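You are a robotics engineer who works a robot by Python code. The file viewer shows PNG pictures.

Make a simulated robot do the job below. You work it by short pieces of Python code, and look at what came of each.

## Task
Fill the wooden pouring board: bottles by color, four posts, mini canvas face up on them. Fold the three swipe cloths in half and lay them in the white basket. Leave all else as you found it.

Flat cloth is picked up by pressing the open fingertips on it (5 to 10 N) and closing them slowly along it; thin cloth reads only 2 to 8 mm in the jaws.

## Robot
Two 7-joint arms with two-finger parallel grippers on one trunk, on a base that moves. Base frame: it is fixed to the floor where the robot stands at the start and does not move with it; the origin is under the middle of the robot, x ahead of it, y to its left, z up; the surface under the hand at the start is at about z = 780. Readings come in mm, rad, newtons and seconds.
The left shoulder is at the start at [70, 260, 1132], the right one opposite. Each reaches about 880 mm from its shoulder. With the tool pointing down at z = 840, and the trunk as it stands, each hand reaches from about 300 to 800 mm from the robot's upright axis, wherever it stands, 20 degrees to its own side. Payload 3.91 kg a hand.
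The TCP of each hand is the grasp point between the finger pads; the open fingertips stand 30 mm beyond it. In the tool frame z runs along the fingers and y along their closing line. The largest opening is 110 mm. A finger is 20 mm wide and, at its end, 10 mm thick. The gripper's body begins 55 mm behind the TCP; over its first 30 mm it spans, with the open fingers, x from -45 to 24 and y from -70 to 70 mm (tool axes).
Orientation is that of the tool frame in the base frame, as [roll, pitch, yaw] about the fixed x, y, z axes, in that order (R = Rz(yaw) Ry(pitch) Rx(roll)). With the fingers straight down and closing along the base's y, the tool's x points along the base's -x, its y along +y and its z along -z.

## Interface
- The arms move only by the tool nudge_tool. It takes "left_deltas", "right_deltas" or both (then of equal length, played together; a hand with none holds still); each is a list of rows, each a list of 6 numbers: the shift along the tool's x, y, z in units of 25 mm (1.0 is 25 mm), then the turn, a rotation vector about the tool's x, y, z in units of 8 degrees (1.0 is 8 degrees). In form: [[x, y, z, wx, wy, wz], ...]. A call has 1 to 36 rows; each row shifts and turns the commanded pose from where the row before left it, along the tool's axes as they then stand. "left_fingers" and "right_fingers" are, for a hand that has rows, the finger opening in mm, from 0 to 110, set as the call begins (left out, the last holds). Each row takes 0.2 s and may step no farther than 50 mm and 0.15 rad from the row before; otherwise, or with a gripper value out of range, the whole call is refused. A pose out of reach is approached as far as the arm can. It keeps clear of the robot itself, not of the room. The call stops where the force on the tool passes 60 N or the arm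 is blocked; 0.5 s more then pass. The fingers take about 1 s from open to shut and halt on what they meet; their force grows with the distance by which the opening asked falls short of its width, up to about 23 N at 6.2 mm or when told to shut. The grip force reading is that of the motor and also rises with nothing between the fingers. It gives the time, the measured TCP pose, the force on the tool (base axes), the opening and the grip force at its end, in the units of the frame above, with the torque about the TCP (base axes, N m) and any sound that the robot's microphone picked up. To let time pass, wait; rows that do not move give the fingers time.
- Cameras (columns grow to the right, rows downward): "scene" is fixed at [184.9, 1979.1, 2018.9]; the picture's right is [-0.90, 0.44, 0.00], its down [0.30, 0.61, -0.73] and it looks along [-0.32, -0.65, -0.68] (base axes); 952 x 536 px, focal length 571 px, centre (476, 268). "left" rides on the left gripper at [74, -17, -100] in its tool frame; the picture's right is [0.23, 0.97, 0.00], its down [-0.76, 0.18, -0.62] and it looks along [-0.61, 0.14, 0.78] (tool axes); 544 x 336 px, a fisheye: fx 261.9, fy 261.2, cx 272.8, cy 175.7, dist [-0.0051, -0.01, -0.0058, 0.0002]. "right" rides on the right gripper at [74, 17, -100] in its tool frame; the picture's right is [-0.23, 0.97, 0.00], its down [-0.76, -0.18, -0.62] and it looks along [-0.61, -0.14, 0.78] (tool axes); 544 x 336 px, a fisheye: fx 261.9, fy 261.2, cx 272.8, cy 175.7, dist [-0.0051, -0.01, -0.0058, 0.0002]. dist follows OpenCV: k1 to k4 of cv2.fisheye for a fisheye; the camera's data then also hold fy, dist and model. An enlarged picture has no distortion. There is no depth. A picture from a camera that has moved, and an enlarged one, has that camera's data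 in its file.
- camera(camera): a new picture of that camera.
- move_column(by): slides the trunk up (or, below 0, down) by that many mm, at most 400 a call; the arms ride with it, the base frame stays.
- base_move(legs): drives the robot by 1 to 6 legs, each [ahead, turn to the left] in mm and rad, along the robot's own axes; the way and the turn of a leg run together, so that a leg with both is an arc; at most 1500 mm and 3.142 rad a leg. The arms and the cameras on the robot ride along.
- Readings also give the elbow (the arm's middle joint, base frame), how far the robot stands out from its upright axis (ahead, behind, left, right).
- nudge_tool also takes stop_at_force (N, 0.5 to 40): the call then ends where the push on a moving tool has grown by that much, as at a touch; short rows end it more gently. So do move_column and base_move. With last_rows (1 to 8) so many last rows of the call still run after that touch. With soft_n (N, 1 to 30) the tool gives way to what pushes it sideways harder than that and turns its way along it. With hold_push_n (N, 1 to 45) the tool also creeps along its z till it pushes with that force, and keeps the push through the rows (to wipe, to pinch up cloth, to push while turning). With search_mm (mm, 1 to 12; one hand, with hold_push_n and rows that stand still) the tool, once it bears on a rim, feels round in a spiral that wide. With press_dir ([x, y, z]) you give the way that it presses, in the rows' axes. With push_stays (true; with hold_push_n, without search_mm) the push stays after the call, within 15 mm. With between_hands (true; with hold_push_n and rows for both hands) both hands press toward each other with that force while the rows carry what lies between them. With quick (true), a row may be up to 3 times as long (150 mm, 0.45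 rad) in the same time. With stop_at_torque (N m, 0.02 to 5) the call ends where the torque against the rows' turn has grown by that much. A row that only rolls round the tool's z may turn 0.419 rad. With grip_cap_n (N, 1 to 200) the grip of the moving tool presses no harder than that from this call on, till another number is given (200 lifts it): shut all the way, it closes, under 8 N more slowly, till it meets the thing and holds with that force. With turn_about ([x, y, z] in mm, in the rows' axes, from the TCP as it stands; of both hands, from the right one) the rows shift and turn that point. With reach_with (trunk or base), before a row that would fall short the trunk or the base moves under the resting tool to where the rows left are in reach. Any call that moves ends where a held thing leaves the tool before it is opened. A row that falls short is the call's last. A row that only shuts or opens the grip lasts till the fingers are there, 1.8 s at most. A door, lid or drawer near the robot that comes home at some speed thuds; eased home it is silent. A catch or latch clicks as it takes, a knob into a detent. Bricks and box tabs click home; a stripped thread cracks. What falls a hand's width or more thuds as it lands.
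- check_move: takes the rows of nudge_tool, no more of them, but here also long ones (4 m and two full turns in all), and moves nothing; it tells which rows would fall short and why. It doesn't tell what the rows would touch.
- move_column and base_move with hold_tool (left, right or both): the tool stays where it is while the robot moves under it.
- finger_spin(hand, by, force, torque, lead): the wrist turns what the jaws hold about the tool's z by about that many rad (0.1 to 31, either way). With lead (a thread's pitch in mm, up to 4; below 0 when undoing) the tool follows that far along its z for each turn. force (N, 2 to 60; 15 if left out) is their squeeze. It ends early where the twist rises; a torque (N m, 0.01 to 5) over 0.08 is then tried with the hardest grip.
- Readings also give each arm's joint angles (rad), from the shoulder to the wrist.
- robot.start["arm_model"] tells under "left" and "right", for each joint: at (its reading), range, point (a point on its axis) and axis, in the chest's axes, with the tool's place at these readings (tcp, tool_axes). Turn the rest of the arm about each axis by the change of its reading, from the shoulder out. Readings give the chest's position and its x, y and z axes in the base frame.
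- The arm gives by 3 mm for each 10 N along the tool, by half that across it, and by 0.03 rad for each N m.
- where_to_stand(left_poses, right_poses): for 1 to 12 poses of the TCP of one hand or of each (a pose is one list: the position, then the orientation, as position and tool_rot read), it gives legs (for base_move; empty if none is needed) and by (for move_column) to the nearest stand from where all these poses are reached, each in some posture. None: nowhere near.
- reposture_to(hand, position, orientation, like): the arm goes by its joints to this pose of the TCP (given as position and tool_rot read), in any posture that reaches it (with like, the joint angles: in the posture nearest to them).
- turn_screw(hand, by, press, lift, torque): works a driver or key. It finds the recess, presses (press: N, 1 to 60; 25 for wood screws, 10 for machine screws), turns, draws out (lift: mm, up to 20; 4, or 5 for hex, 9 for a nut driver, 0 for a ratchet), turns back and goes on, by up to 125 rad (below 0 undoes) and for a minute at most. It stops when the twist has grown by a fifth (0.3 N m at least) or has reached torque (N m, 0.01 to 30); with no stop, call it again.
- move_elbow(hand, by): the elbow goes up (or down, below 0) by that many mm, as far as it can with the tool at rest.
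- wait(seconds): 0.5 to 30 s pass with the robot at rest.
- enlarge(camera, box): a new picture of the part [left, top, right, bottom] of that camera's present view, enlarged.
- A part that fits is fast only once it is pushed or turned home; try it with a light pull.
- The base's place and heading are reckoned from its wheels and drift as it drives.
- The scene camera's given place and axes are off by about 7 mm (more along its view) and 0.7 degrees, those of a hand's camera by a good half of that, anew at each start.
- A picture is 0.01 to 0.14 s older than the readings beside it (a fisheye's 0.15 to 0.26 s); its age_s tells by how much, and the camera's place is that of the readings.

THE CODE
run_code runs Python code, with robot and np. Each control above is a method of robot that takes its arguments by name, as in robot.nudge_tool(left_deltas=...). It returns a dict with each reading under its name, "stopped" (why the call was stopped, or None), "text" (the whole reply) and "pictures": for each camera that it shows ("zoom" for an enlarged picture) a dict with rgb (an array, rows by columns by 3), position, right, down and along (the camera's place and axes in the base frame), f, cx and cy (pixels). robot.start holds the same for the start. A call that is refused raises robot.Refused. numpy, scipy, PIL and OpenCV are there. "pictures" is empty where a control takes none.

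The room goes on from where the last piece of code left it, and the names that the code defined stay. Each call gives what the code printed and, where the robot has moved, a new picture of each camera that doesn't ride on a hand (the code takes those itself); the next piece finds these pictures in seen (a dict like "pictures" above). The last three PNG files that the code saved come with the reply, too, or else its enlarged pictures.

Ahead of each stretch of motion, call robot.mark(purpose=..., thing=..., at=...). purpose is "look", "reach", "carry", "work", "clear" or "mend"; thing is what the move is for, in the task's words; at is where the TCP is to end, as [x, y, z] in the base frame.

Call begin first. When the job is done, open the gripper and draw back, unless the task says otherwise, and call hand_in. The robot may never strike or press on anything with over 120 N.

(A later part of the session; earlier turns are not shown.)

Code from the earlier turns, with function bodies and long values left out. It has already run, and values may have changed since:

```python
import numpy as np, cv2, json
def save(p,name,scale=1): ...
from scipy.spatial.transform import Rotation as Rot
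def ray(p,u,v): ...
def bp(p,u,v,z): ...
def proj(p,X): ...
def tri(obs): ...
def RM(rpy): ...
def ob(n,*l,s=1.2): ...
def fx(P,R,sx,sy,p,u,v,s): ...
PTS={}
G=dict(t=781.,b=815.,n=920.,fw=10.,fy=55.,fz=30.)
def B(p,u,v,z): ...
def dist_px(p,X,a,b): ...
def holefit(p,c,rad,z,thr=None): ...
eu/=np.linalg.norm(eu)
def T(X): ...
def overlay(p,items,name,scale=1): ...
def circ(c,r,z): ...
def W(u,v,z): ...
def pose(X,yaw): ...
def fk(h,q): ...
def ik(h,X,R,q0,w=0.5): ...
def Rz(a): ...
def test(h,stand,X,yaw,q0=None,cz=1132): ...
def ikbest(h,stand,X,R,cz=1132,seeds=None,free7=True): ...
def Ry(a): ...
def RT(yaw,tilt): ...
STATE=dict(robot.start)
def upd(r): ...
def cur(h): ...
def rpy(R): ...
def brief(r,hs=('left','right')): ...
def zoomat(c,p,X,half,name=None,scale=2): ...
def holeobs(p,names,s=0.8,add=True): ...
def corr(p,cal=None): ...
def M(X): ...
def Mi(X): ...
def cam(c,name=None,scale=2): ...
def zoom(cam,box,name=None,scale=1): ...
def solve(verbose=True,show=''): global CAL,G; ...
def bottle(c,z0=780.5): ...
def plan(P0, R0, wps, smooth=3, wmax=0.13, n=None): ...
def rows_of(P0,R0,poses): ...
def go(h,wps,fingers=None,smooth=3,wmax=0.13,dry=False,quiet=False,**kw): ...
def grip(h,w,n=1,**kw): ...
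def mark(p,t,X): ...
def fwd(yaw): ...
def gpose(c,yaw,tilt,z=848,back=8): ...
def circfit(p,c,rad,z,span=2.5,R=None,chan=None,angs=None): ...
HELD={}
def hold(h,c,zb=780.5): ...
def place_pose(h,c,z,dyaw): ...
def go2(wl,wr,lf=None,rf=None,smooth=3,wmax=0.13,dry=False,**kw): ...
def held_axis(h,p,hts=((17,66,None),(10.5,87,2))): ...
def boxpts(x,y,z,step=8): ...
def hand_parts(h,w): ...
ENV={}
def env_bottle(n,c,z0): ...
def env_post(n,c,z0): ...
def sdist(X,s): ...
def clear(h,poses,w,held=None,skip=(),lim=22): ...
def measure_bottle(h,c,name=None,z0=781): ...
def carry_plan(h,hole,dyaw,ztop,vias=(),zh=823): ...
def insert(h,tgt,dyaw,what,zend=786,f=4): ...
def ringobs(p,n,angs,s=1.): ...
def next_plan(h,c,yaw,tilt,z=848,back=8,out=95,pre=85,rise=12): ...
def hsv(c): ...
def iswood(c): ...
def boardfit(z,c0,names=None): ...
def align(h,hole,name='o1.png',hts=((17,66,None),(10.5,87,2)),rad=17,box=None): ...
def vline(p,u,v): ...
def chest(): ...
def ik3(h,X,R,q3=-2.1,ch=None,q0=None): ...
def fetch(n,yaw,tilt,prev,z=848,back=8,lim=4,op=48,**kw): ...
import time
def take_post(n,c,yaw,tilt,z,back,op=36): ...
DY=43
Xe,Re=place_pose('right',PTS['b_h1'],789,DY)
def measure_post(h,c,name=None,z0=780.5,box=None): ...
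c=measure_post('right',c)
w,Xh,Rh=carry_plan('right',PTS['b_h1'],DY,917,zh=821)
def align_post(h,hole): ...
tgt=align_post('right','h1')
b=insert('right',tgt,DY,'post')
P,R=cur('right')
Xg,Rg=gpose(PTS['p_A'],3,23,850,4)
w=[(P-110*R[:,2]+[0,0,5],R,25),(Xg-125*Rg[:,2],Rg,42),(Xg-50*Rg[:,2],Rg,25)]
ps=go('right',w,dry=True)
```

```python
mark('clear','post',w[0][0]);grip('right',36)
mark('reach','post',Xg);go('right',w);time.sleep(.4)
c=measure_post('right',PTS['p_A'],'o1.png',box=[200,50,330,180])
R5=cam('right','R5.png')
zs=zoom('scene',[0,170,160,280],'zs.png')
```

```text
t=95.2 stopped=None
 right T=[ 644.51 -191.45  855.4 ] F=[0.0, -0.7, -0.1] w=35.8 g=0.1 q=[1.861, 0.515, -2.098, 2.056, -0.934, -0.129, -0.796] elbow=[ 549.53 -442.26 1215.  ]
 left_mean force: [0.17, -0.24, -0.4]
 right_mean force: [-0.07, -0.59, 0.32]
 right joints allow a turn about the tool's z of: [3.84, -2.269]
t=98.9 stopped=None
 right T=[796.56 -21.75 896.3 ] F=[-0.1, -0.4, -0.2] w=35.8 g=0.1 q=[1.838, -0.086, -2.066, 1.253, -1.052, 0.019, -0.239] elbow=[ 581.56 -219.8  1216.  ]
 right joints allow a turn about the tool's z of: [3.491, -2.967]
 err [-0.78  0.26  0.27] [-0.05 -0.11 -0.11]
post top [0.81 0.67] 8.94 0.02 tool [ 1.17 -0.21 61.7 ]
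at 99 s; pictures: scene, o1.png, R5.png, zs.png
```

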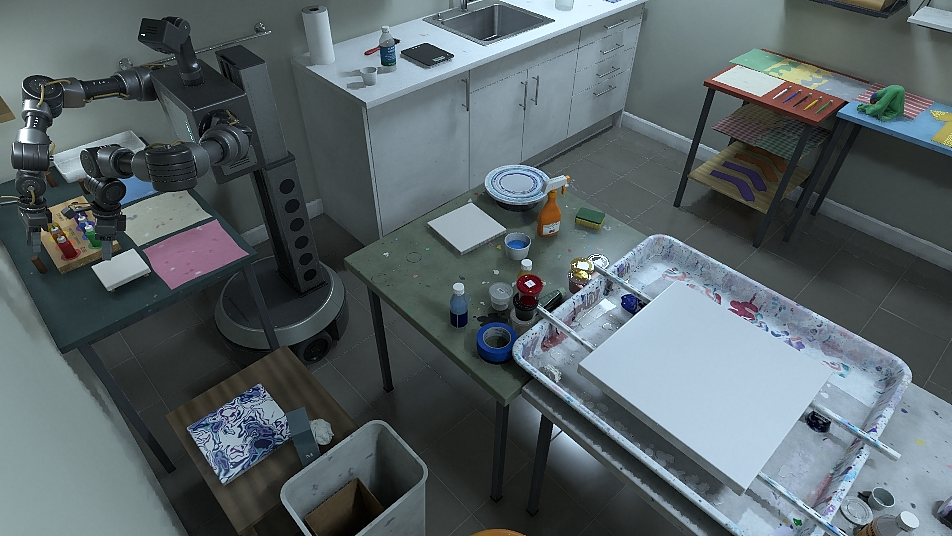

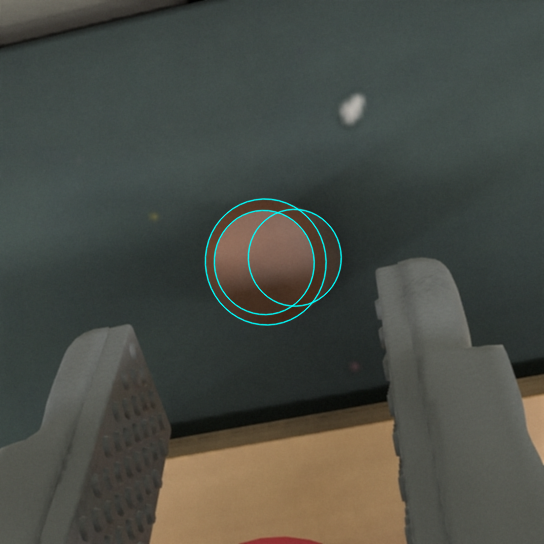

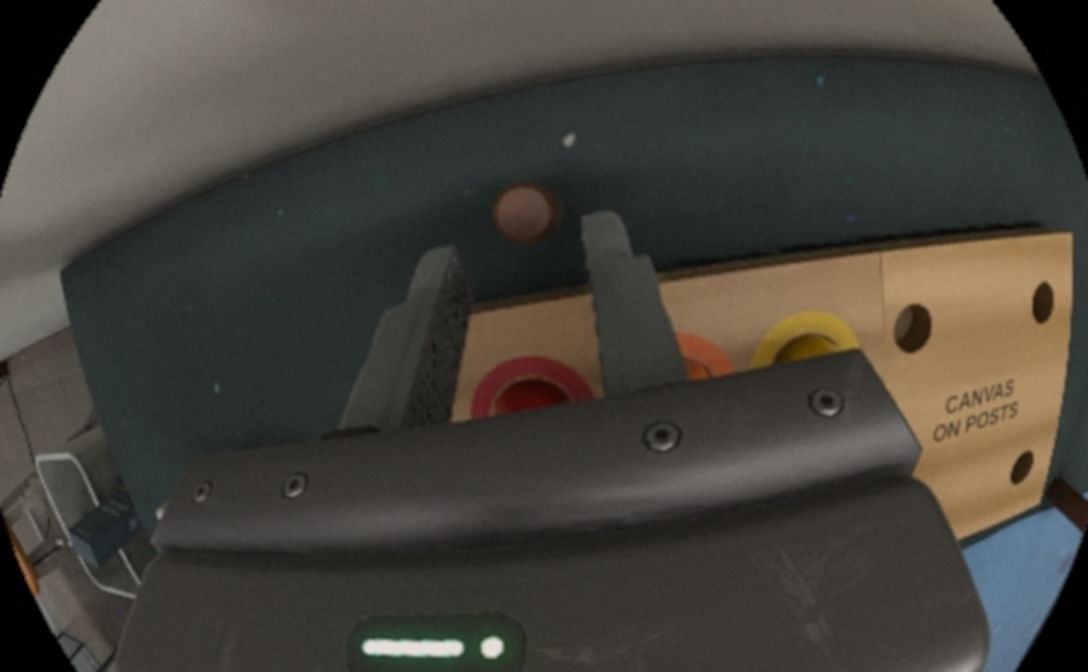

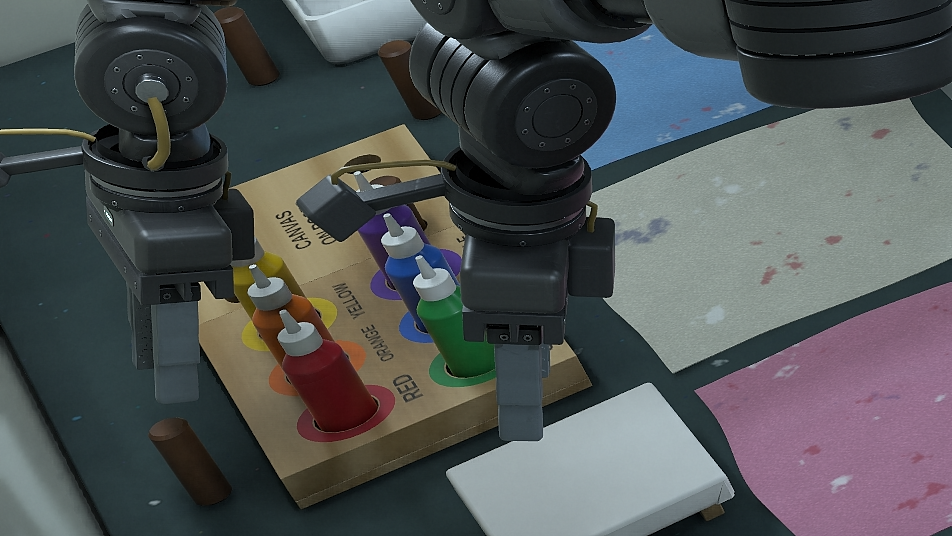

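```python
Xg,Rg=gpose(c,3,23,848.5,4);Xg=Xg-0.8*Rg[:,1]
mark('reach','post',Xg);r=go('right',[(Xg,Rg,8)],smooth=2,stop_at_force=4)
assert r['stopped'] is None
grip('right',0,grip_cap_n=14);time.sleep(.3)
c=measure_post('right',c,'o1.png');hold('right',c,780.5);ENV.pop('A')
DY=47
P,R=cur('right');Xh,Rh=place_pose('right',PTS['b_h3'],821,DY)
w=[(P+[0,0,135]-18*eu,R,28),(Xh+[0,0,95],Rh,42),(Xh,Rh,25)]
ps=go('right',w,dry=True);clear('right',ps,22,held=(11,60))
Xe,Re=place_pose('right',PTS['b_h3'],789,DY);clear('right',[(Xh,Rh),(Xe,Re)],36)
```

```text
t=101.4 stopped=None
 right T=[818.24 -20.24 847.9 ] F=[-0.3, -0.1, 0.1] w=35.8 g=0.0 q=[1.731, -0.129, -2.124, 1.093, -0.986, 0.016, -0.323] elbow=[ 585.8  -204.37 1175.  ]
 right joints allow a turn about the tool's z of: [3.84, -2.967]
 err [ 0.47 -0.47 -0.6 ] [-0.15 -0.15 -0.15]
t=102.7 stopped=None
 right T=[818.32 -19.95 848.5 ] F=[-0.1, -0.8, 0.5] w=21.1 g=12.6 q=[1.731, -0.133, -2.124, 1.089, -0.988, 0.019, -0.325] elbow=[ 586.06 -203.41 1175.  ]
 left_mean force: [0.68, -0.6, -0.41]
 right_mean force: [-0.22, -0.21, 0.29]
 right joints allow a turn about the tool's z of: [3.84, -2.967]
post top [ 0.08 -0.6 ] 8.97 0.04 tool [-0.24  1.16  9.14]
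17 every row is in reach
 clear right {('body', 'orange'): (14.5, 0), ('body', 'red'): (12.3, 0), ('cam', 'backwall'): (5.9, 0), ('held', 'table'): (8.7, 0), ('held', 'board'): (10.0, 16), ('finger', 'yellow'): (16.0, 16)}
 clear right {('finger', 'yellow'): (9.7, 0), ('finger', 'board'): (14.4, 1)}
at 103 s; pictures: scene, o1.png
```

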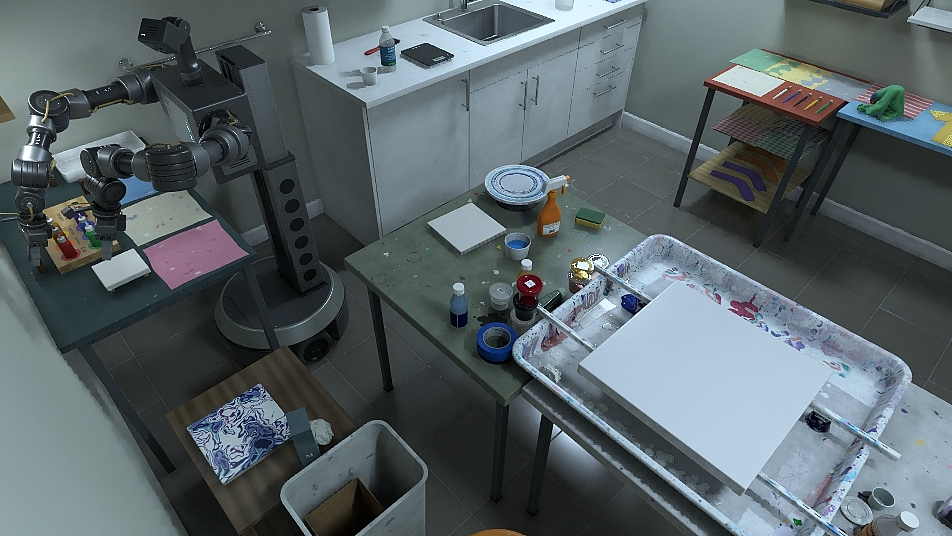

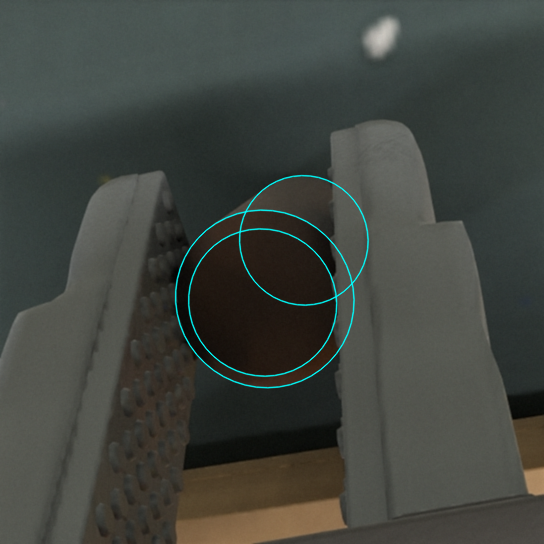

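```python
mark('carry','post',Xh);go('right',w);time.sleep(.4)
tgt=align_post('right','h3')
```

```text
t=106.6 stopped=None
 right T=[ 747.16 -191.12  888.3 ] F=[-0.5, -0.1, -0.3] w=20.9 g=13.0 q=[1.904, 0.51, -2.161, 1.728, -0.728, 0.086, -1.203] elbow=[ 546.63 -441.46 1227.  ]
 right joints allow a turn about the tool's z of: [4.363, -1.92]
 err [-0.11 -0.36 -0.7 ] [0.04 0.1  0.26]
  boardfit [ 0.89  1.    0.34 -0.1 ] inliers {'green': 11, 'blue': 45, 'purple': 38, 'yellow': 29, 'orange': 31, 'red': 24, 'h3': 6} of 215
  circle 60 [-0.53 -0.88] 9.65 0.21
bottom-hole [-1.03 -1.32  9.73] up [ 0. -0.  1.]
at 107 s; pictures: scene, o1.png, o2.png
```

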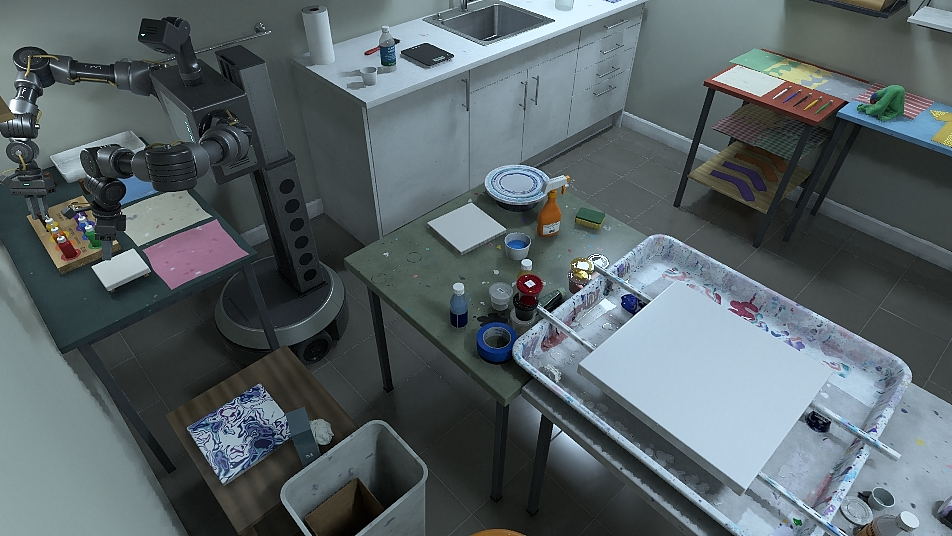

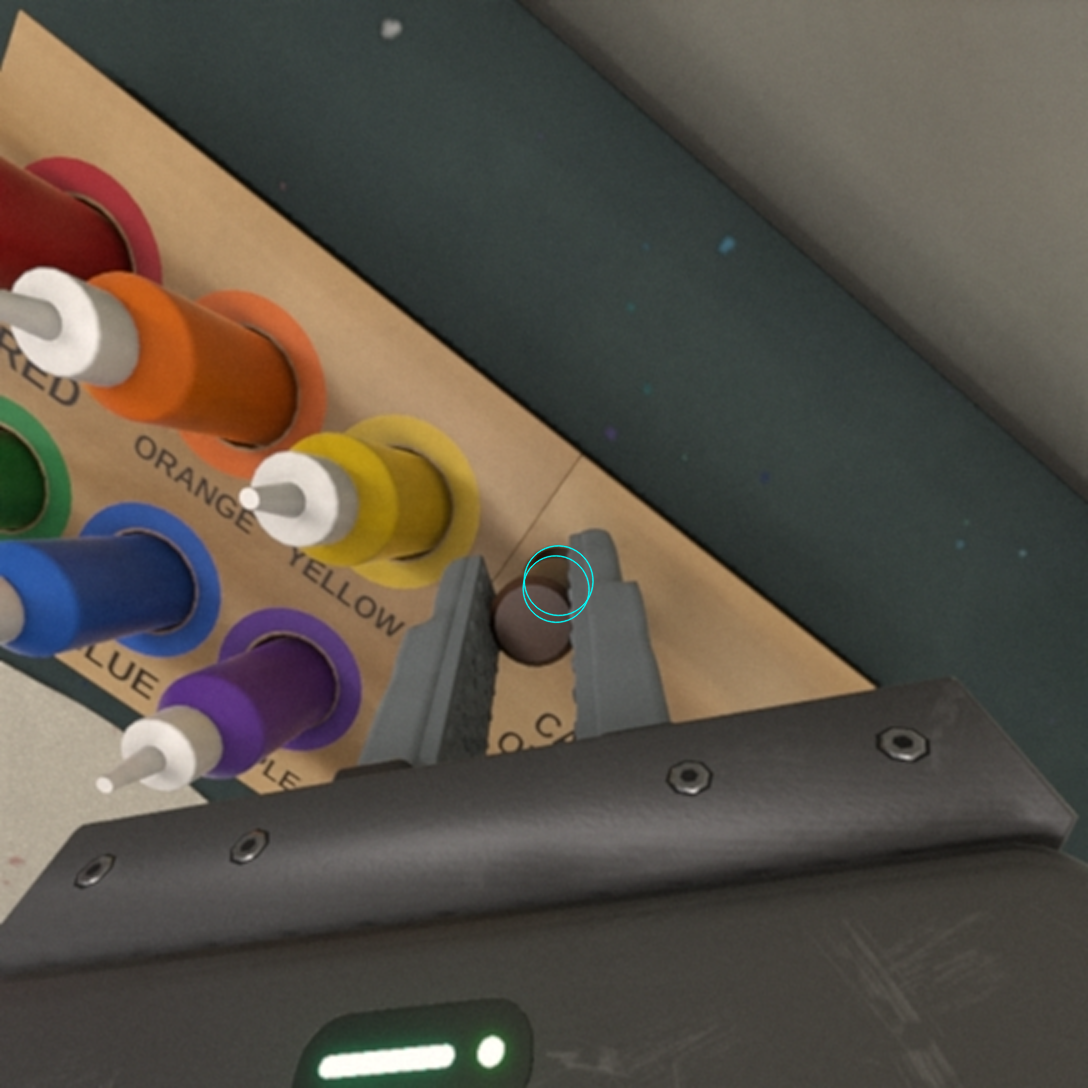

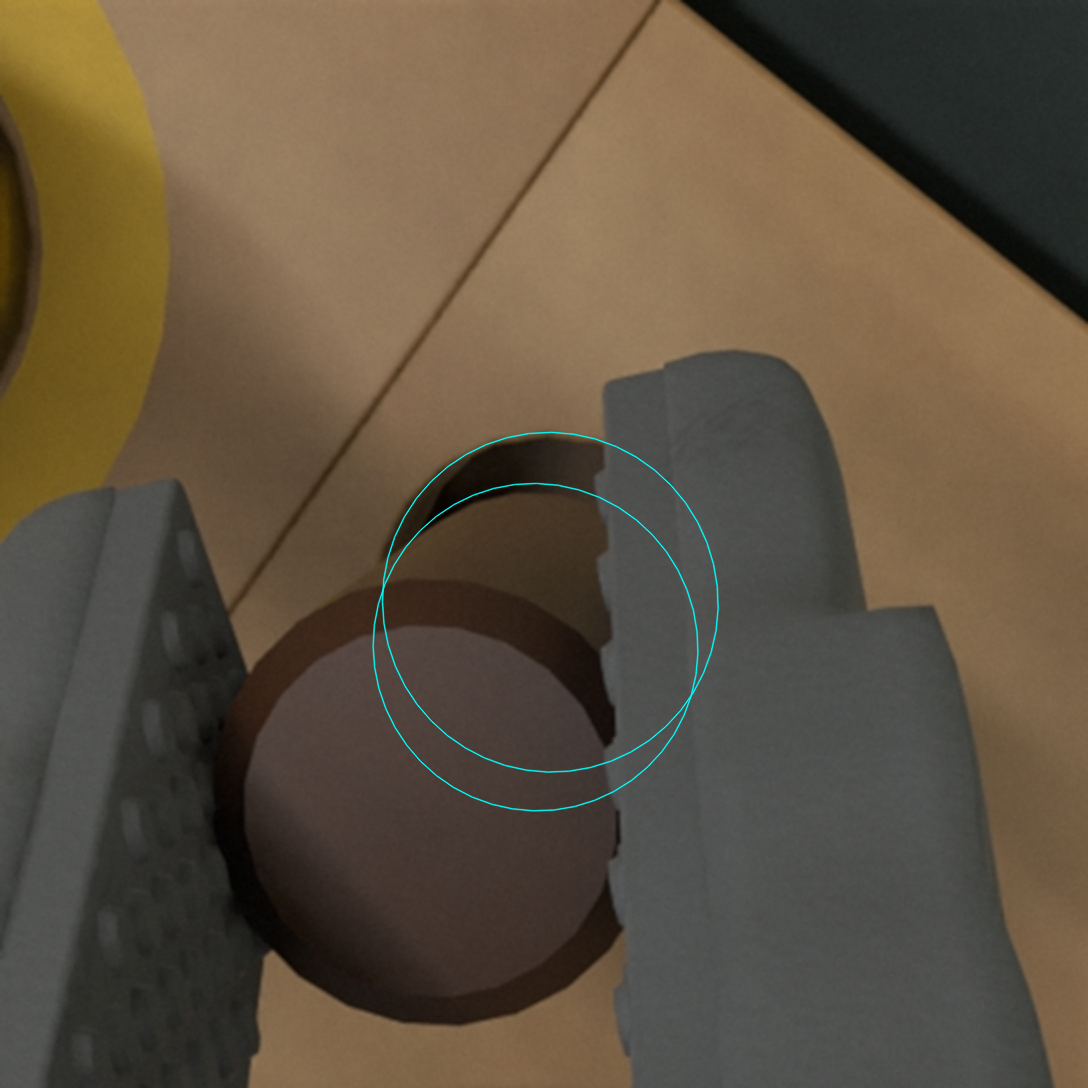

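```python
b=insert('right',tgt,DY,'post')
assert b[2]<794
env_post('P3',PTS['b_h3'],790)
for n in 'CD':
  for yaw,tilt in ((-10,0),(-30,10),(-60,15),(0,-5)):
    X,R=gpose(PTS['p_'+n],yaw,tilt,845,14*np.sin(np.radians(tilt)));print(n,yaw,tilt,*ik3('right',X,R)[:3],ik3('right',X-80*R[:,2],R)[2],end='');clear('right',[(X,R)],36,skip=(n,),lim=25)
```

```text
t=108.7 stopped=stopped in row 7 (right hand): the force on the tool changed by as much as was asked; the commanded pose now lies on the row's line, as far along as the tool got
 right T=[ 748.72 -189.99  858.5 ] F=[-0.2, -0.5, 0.4] w=20.9 g=12.4 q=[1.84, 0.499, -2.166, 1.702, -0.7, 0.044, -1.22] elbow=[ 552.78 -437.96 1206.  ]
 right joints allow a turn about the tool's z of: [4.538, -1.92]
 stopped in row 7 (right hand): the force on the tool changed by as much as was asked; the commanded pose now lies on the row's line, as far along as the tool got
 err [0.32 0.03 4.5 ] [ 0.04  0.1  -0.37]
bottom [774.68  17.58 790.5 ]
C -10 0 [ 1.82  0.96 -2.1   1.48 -1.26  0.17 -0.89] 0.0 [ 451.4  -574.84 1175.4 ] [ 442.07 -573.06 1216.64] clear right {}
C -30 10 [ 1.85  1.03 -2.1   1.67 -1.19 -0.05 -0.43] 0.0 [ 428.89 -591.59 1174.66] [ 411.97 -594.59 1214.43] clear right {('finger', 'basket'): (17.7, 0)}
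C -60 15 [ 1.83  0.96 -2.1   1.69 -1.29 -0.15  0.19] 0.0 [ 450.91 -574.98 1177.01] [ 440.63 -572.56 1221.96] clear right {('finger', 'basket'): (11.0, 0)}
C 0 -5 [ 1.8   0.9  -2.1   1.37 -1.34  0.25 -1.12] 0.0 [ 470.71 -558.51 1174.12] [ 468.1  -551.18 1215.99] clear right {}
D -10 0 [ 1.87  0.92 -2.1   2.06 -1.23  0.02 -0.3 ] 0.0 [ 460.89 -564.54 1189.15] [ 443.   -564.24 1240.58] clear right {}
D -30 10 [ 1.86  0.91 -2.1   2.2  -1.26 -0.2   0.19] 0.0 [ 463.49 -562.39 1188.59] [ 444.4  -560.77 1246.46] clear right {}
D -60 15 [ 1.84  0.79 -2.1   2.19 -1.38 -0.21  0.85] 0.0 [ 496.05 -529.26 1192.14] [ 484.31 -516.51 1259.01] clear right {}
D 0 -5 [ 1.86  0.88 -2.1   1.99 -1.26  0.12 -0.51] 0.0 [ 471.64 -554.72 1190.03] [ 458.06 -551.28 1241.18] clear right {}
at 109 s; pictures: scene
```

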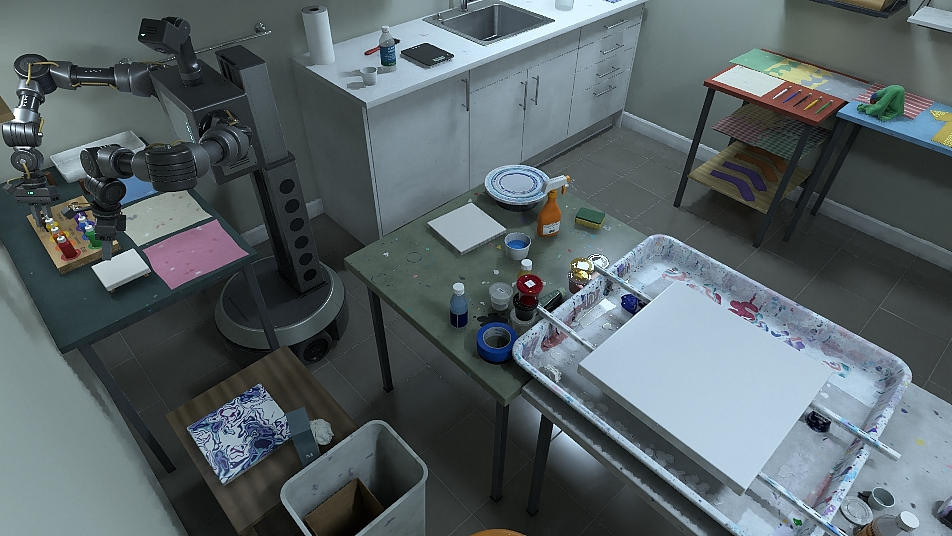

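```python
def elbows(ps,h='right'): print(' elbow v',[int(ik3(h,*p)[2][1]) for p in ps])
P,R=cur('right')
Xg,Rg=gpose(PTS['p_C'],-10,-2,845,0)
w=[(P-70*R[:,2],R,25),(W(700,-380,935),Rg@Rot.from_rotvec(0.25*Rot.from_matrix(Rg.T@R).as_rotvec()).as_matrix(),42),(Xg-75*Rg[:,2],Rg,40),(Xg-45*Rg[:,2],Rg,25)]
ps=go('right',w,dry=True);clear('right',ps,36);elbows(ps)
```

```text
16 every row is in reach
 clear right {('finger', 'yellow'): (11.3, 0), ('finger', 'P3'): (6.5, 0), ('finger', 'C'): (20.0, 15)}
 elbow v [-446, -452, -461, -471, -480, -490, -499, -507, -514, -523, -535, -548, -559, -565, -568, -568]
at 109 s; pictures: scene
```

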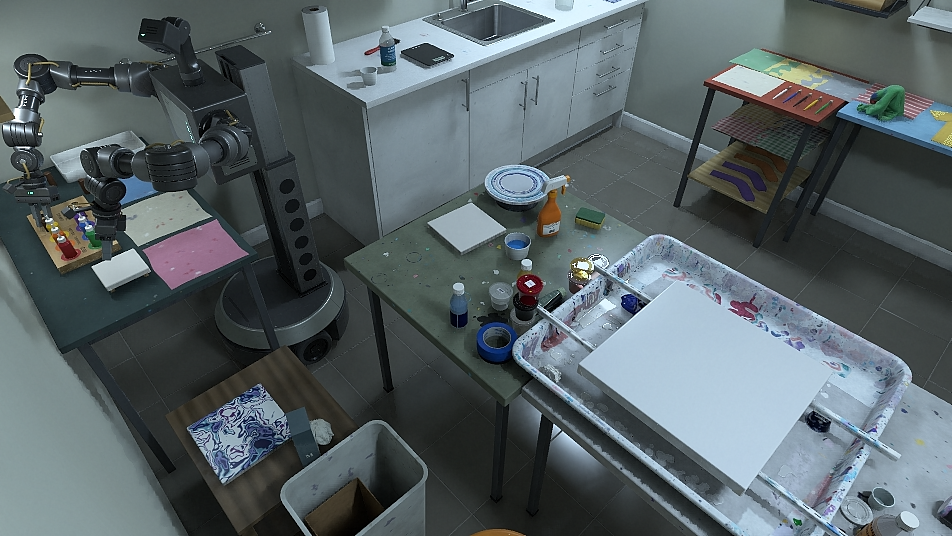

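```python
mark('clear','post',w[0][0]);grip('right',38)
w[-1]=(Xg,Rg,17)
mark('reach','post',Xg);go('right',w);print(STATE['stands out']);time.sleep(.4)
c=measure_post('right',PTS['p_C'],'o1.png')
assert np.linalg.norm(c-PTS['p_C'][:2])<4
grip('right',0,grip_cap_n=14);time.sleep(.3)
c=measure_post('right',c,'o1.png');hold('right',c,780.5);ENV.pop('C')
DY=45
w,Xh,Rh=carry_plan('right',PTS['b_h4'],DY,842,zh=821)
ps=go('right',w,dry=True);clear('right',ps,22,held=(11,60));elbows(ps)
Xe,Re=place_pose('right',PTS['b_h4'],789,DY);clear('right',[(Xh,Rh),(Xe,Re)],36)
```

```text
t=109.5 stopped=None
 right T=[ 748.87 -189.82  858.3 ] F=[-0.3, -0.7, -0.1] w=38.0 g=0.2 q=[1.84, 0.499, -2.166, 1.702, -0.7, 0.042, -1.22] elbow=[ 553.74 -438.23 1206.  ]
 left_mean force: [0.23, -0.31, -0.45]
 right_mean force: [-0.47, -0.64, 0.44]
 right joints allow a turn about the tool's z of: [4.538, -1.92]
t=113.8 stopped=None
 right T=[ 672.81 -516.34  844.9 ] F=[0.0, -0.1, 0.0] w=38.0 g=0.1 q=[1.899, 0.911, -2.262, 1.464, -1.187, 0.262, -0.871] elbow=[ 460.13 -563.93 1192.  ]
 right joints allow a turn about the tool's z of: [3.84, -2.094]
 err [ 0.96 -0.46 -0.1 ] [ 0.11 -0.21  0.15]
[630.0, 280.0, 600.0, 620.0]
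post top [ 0.92 -0.32] 8.85 0.04 tool [0.01 0.12 4.9 ]
t=115.0 stopped=None
 right T=[ 672.95 -516.58  845.1 ] F=[-0.4, -0.4, 0.3] w=20.9 g=12.7 q=[1.897, 0.911, -2.262, 1.461, -1.187, 0.264, -0.873] elbow=[ 460.13 -563.93 1192.  ]
 left_mean force: [0.28, -0.05, -0.51]
 right_mean force: [-0.33, -0.18, 0.33]
 right joints allow a turn about the tool's z of: [3.84, -2.094]
post top [-0.58 -1.19] 8.98 0.04 tool [-0.85  1.03  5.13]
11 every row is in reach
 clear right {('held', 'table'): (9.4, 0), ('cam', 'backwall'): (18.1, 10), ('held', 'board'): (10.0, 10)}
 elbow v [-570, -570, -564, -551, -530, -506, -478, -448, -425, -412, -410]
 clear right {('cam', 'backwall'): (18.1, 1), ('finger', 'board'): (12.3, 1)}
at 115 s; pictures: scene, o1.png
```

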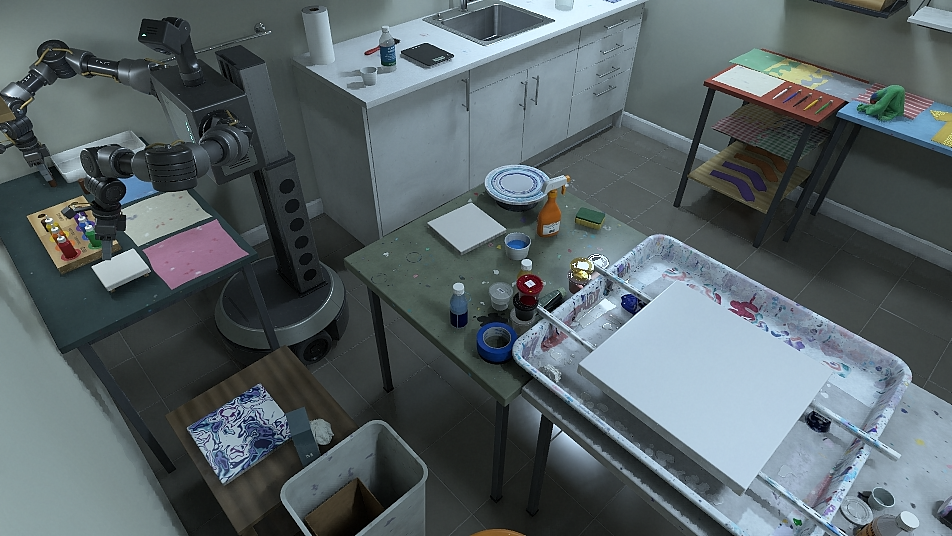

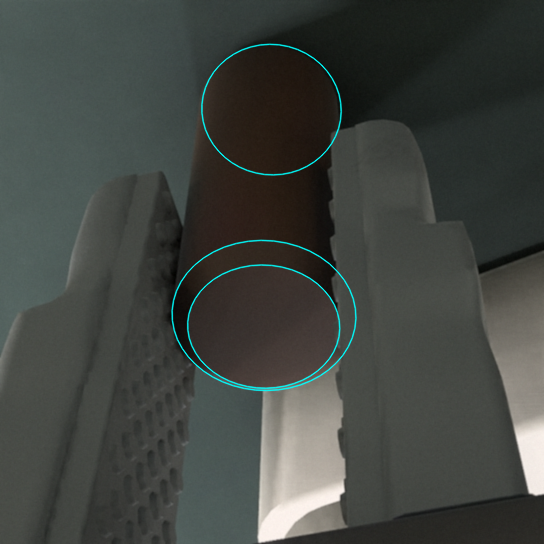

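```python
mark('carry','post',Xh);go('right',w);time.sleep(.4)
tgt=align_post('right','h4')
```

```text
t=117.6 stopped=None
 right T=[ 753.38 -290.1   885.5 ] F=[0.0, -0.4, 0.0] w=20.9 g=12.7 q=[1.885, 0.407, -2.182, 1.368, -1.182, 0.391, -1.239] elbow=[ 561.78 -405.18 1224.  ]
 right joints allow a turn about the tool's z of: [4.363, -1.92]
 err [ 0.25  1.24 -0.1 ] [ 0.15  0.18 -0.09]
  boardfit [ 0.96  2.06 -1.37 -0.06] inliers {'purple': 22, 'yellow': 15, 'h1': 19, 'h2': 0, 'h3': 16, 'h4': 23} of 126
  circle 60 [-0.14 -0.26] 9.06 0.22
bottom-hole [-1.24 -0.63 10.24] up [ 0. -0.  1.]
at 118 s; pictures: scene, o1.png, o2.png
```

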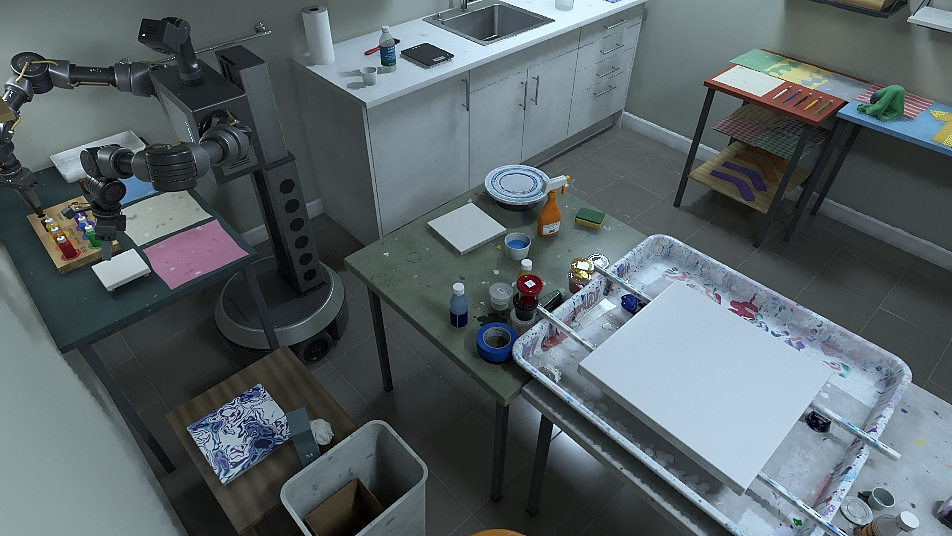

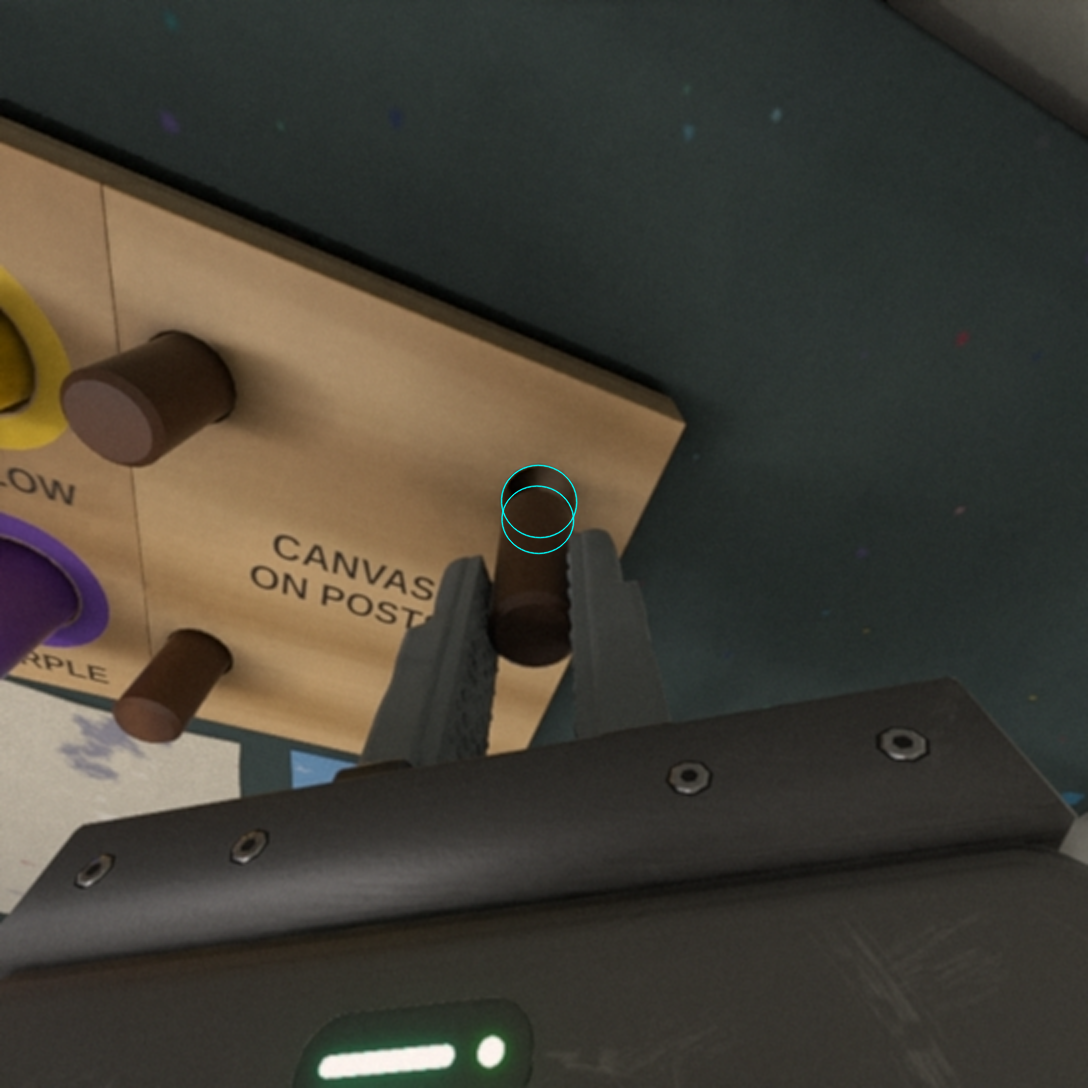

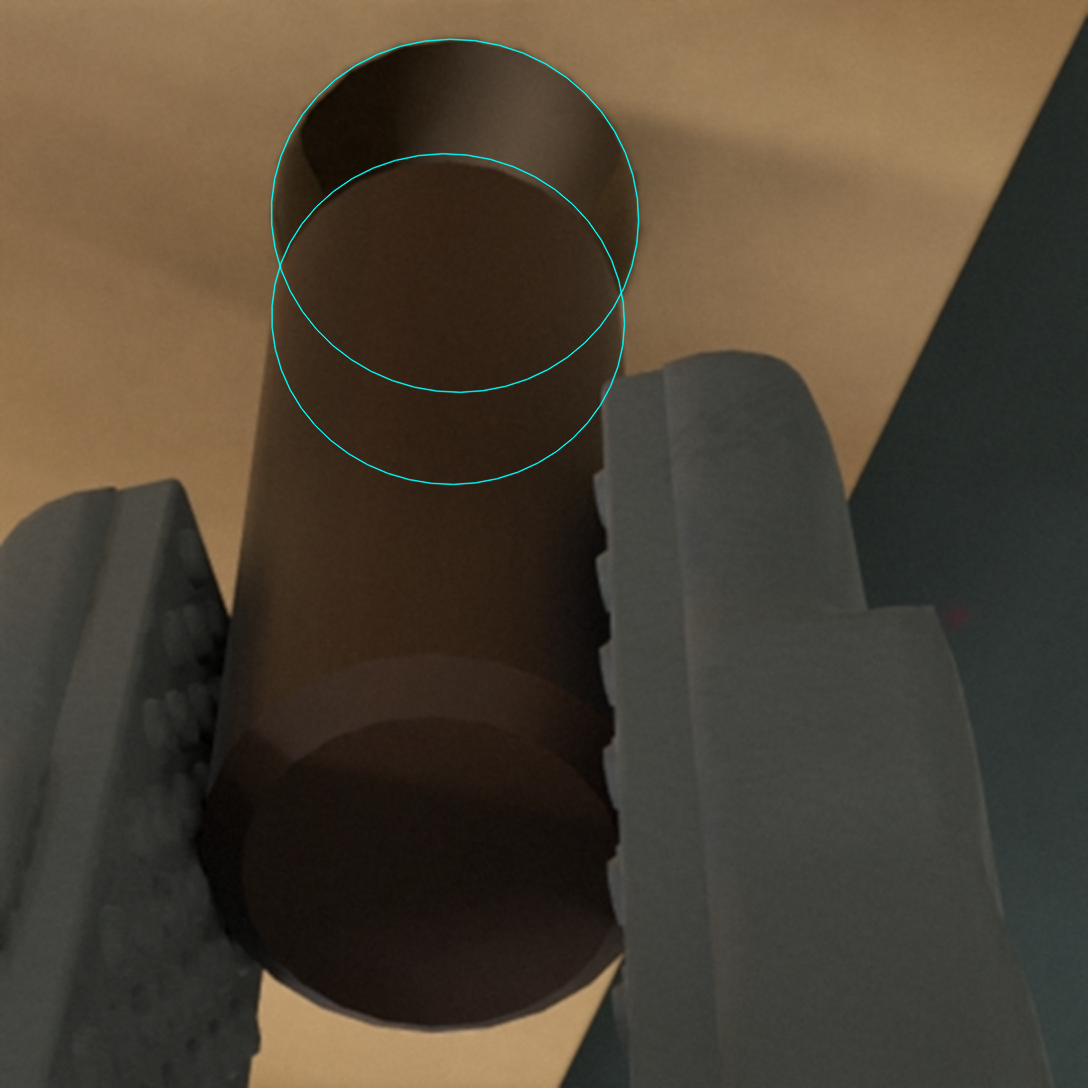

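```python
b=insert('right',tgt+0.3*fwd(35)[:2],DY,'post')
assert b[2]<794
env_post('P4',PTS['b_h4'],790)
P,R=cur('right')
Xg,Rg=gpose(PTS['p_D'],15,-2,845,0)
w=[(P-62*R[:,2],R,22),(Xg-70*Rg[:,2],Rg,40),(Xg,Rg,17)]
ps=go('right',w,dry=True);clear('right',ps,38);elbows(ps)
```

```text
t=119.9 stopped=stopped in row 8 (right hand): the force on the tool changed by as much as was asked; the commanded pose now lies on the row's line, as far along as the tool got
 right T=[ 754.61 -290.54  855.  ] F=[-0.3, -0.2, 0.2] w=20.9 g=12.6 q=[1.827, 0.403, -2.185, 1.354, -1.145, 0.342, -1.234] elbow=[ 567.13 -404.57 1204.  ]
 right joints allow a turn about the tool's z of: [4.363, -1.92]
 stopped in row 8 (right hand): the force on the tool changed by as much as was asked; the commanded pose now lies on the row's line, as far along as the tool got
 err [-0.23 -1.11  4.4 ] [-0.06 -0.34 -0.07]
bottom [805.13 -81.89 790.4 ]
14 every row is in reach
 clear right {('finger', 'board'): (20.7, 0), ('finger', 'P4'): (7.4, 1), ('cam', 'backwall'): (16.7, 1), ('finger', 'D'): (7.3, 13)}
 elbow v [-409, -409, -409, -422, -446, -479, -509, -536, -552, -559, -559, -559, -559, -559]
at 120 s; pictures: scene
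```

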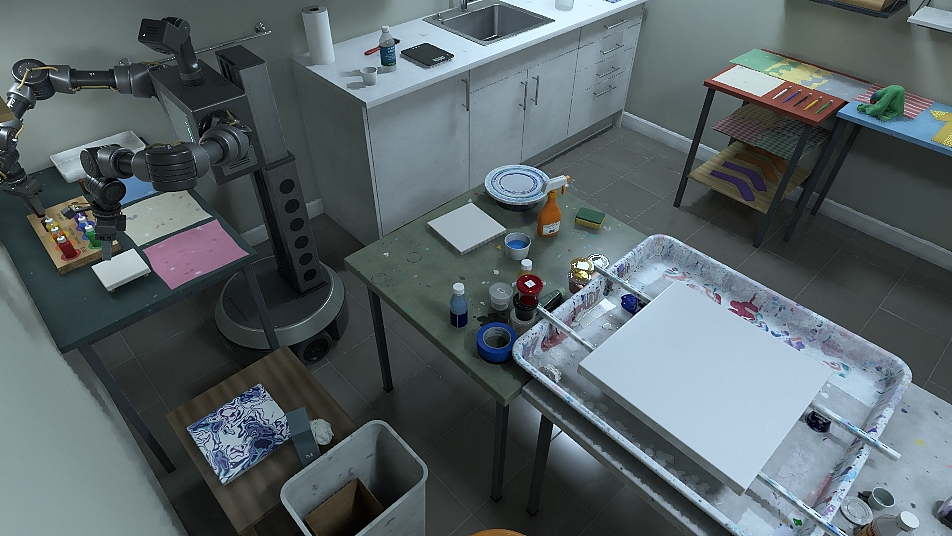

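```python
mark('clear','post',w[0][0]);grip('right',38)
mark('reach','post',Xg);go('right',w);time.sleep(.4)
c=measure_post('right',PTS['p_D'],'o1.png')
assert np.linalg.norm(c-PTS['p_D'][:2])<4
grip('right',0,grip_cap_n=14);time.sleep(.3)
c=measure_post('right',c,'o3.png');hold('right',c,780.5);ENV.pop('D')
assert 19<STATE['right_gripper_width']<23
DY=25
w,Xh,Rh=carry_plan('right',PTS['b_h2'],DY,842,zh=821)
ps=go('right',w,dry=True);clear('right',ps,22,held=(11,60));elbows(ps)
mark('carry','post',Xh);go('right',w);time.sleep(.4)
tgt=align_post('right','h2')
```

```text
t=120.5 stopped=None
 right T=[ 754.7  -290.56  854.8 ] F=[-0.5, -0.2, 0.4] w=38.0 g=0.2 q=[1.827, 0.403, -2.185, 1.354, -1.145, 0.342, -1.234] elbow=[ 567.13 -404.57 1204.  ]
 left_mean force: [0.25, -0.3, -0.12]
 right_mean force: [-0.48, -0.3, 0.57]
 right joints allow a turn about the tool's z of: [4.363, -1.92]
t=123.7 stopped=None
 right T=[ 591.17 -385.77  845.5 ] F=[-0.2, -0.5, -0.4] w=38.0 g=0.0 q=[1.906, 0.881, -2.168, 2.033, -1.21, 0.077, -0.742] elbow=[ 468.82 -554.91 1200.  ]
 right joints allow a turn about the tool's z of: [3.665, -2.269]
 err [ 0.26 -0.66  0.5 ] [-0.28  0.44  0.36]
post top [1.49 0.36] 8.99 0.11 tool [ 1.63 -0.26  5.43]
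t=124.8 stopped=None
 right T=[ 590.96 -385.4   845.9 ] F=[-0.5, -0.3, 0.2] w=20.9 g=12.5 q=[1.906, 0.887, -2.166, 2.037, -1.206, 0.073, -0.742] elbow=[ 467.33 -556.58 1199.  ]
 left_mean force: [0.49, -0.15, -0.51]
 right_mean force: [-0.37, -0.33, 0.05]
 right joints allow a turn about the tool's z of: [3.665, -2.269]
post top [-0.18 -1.19] 9.21 0.11 tool [0.96 1.11 5.86]
9 every row is in reach
 clear right {('held', 'table'): (8.4, 0), ('held', 'board'): (10.0, 8)}
 elbow v [-560, -560, -555, -543, -522, -498, -481, -472, -472]
t=127.0 stopped=None
 right T=[ 647.91 -295.05  885.1 ] F=[-0.1, -0.5, -0.1] w=20.9 g=12.7 q=[1.934, 0.6, -2.096, 1.887, -1.218, 0.213, -1.031] elbow=[ 527.99 -471.6  1232.  ]
 right joints allow a turn about the tool's z of: [4.014, -1.92]
 err [ 0.25 -0.36 -1.3 ] [-0.25  0.04 -0.3 ]
  boardfit [ 0.65  1.07 -1.52 -0.11] inliers {'purple': 11, 'h1': 19, 'h2': 21, 'h4': 19} of 80
  circle 60 [-0.08  0.35] 8.98 0.21
bottom-hole [-0.36 -1.65  8.84] up [0. 0. 1.]
at 127 s; pictures: scene, o3.png, o1.png, o2.png
```

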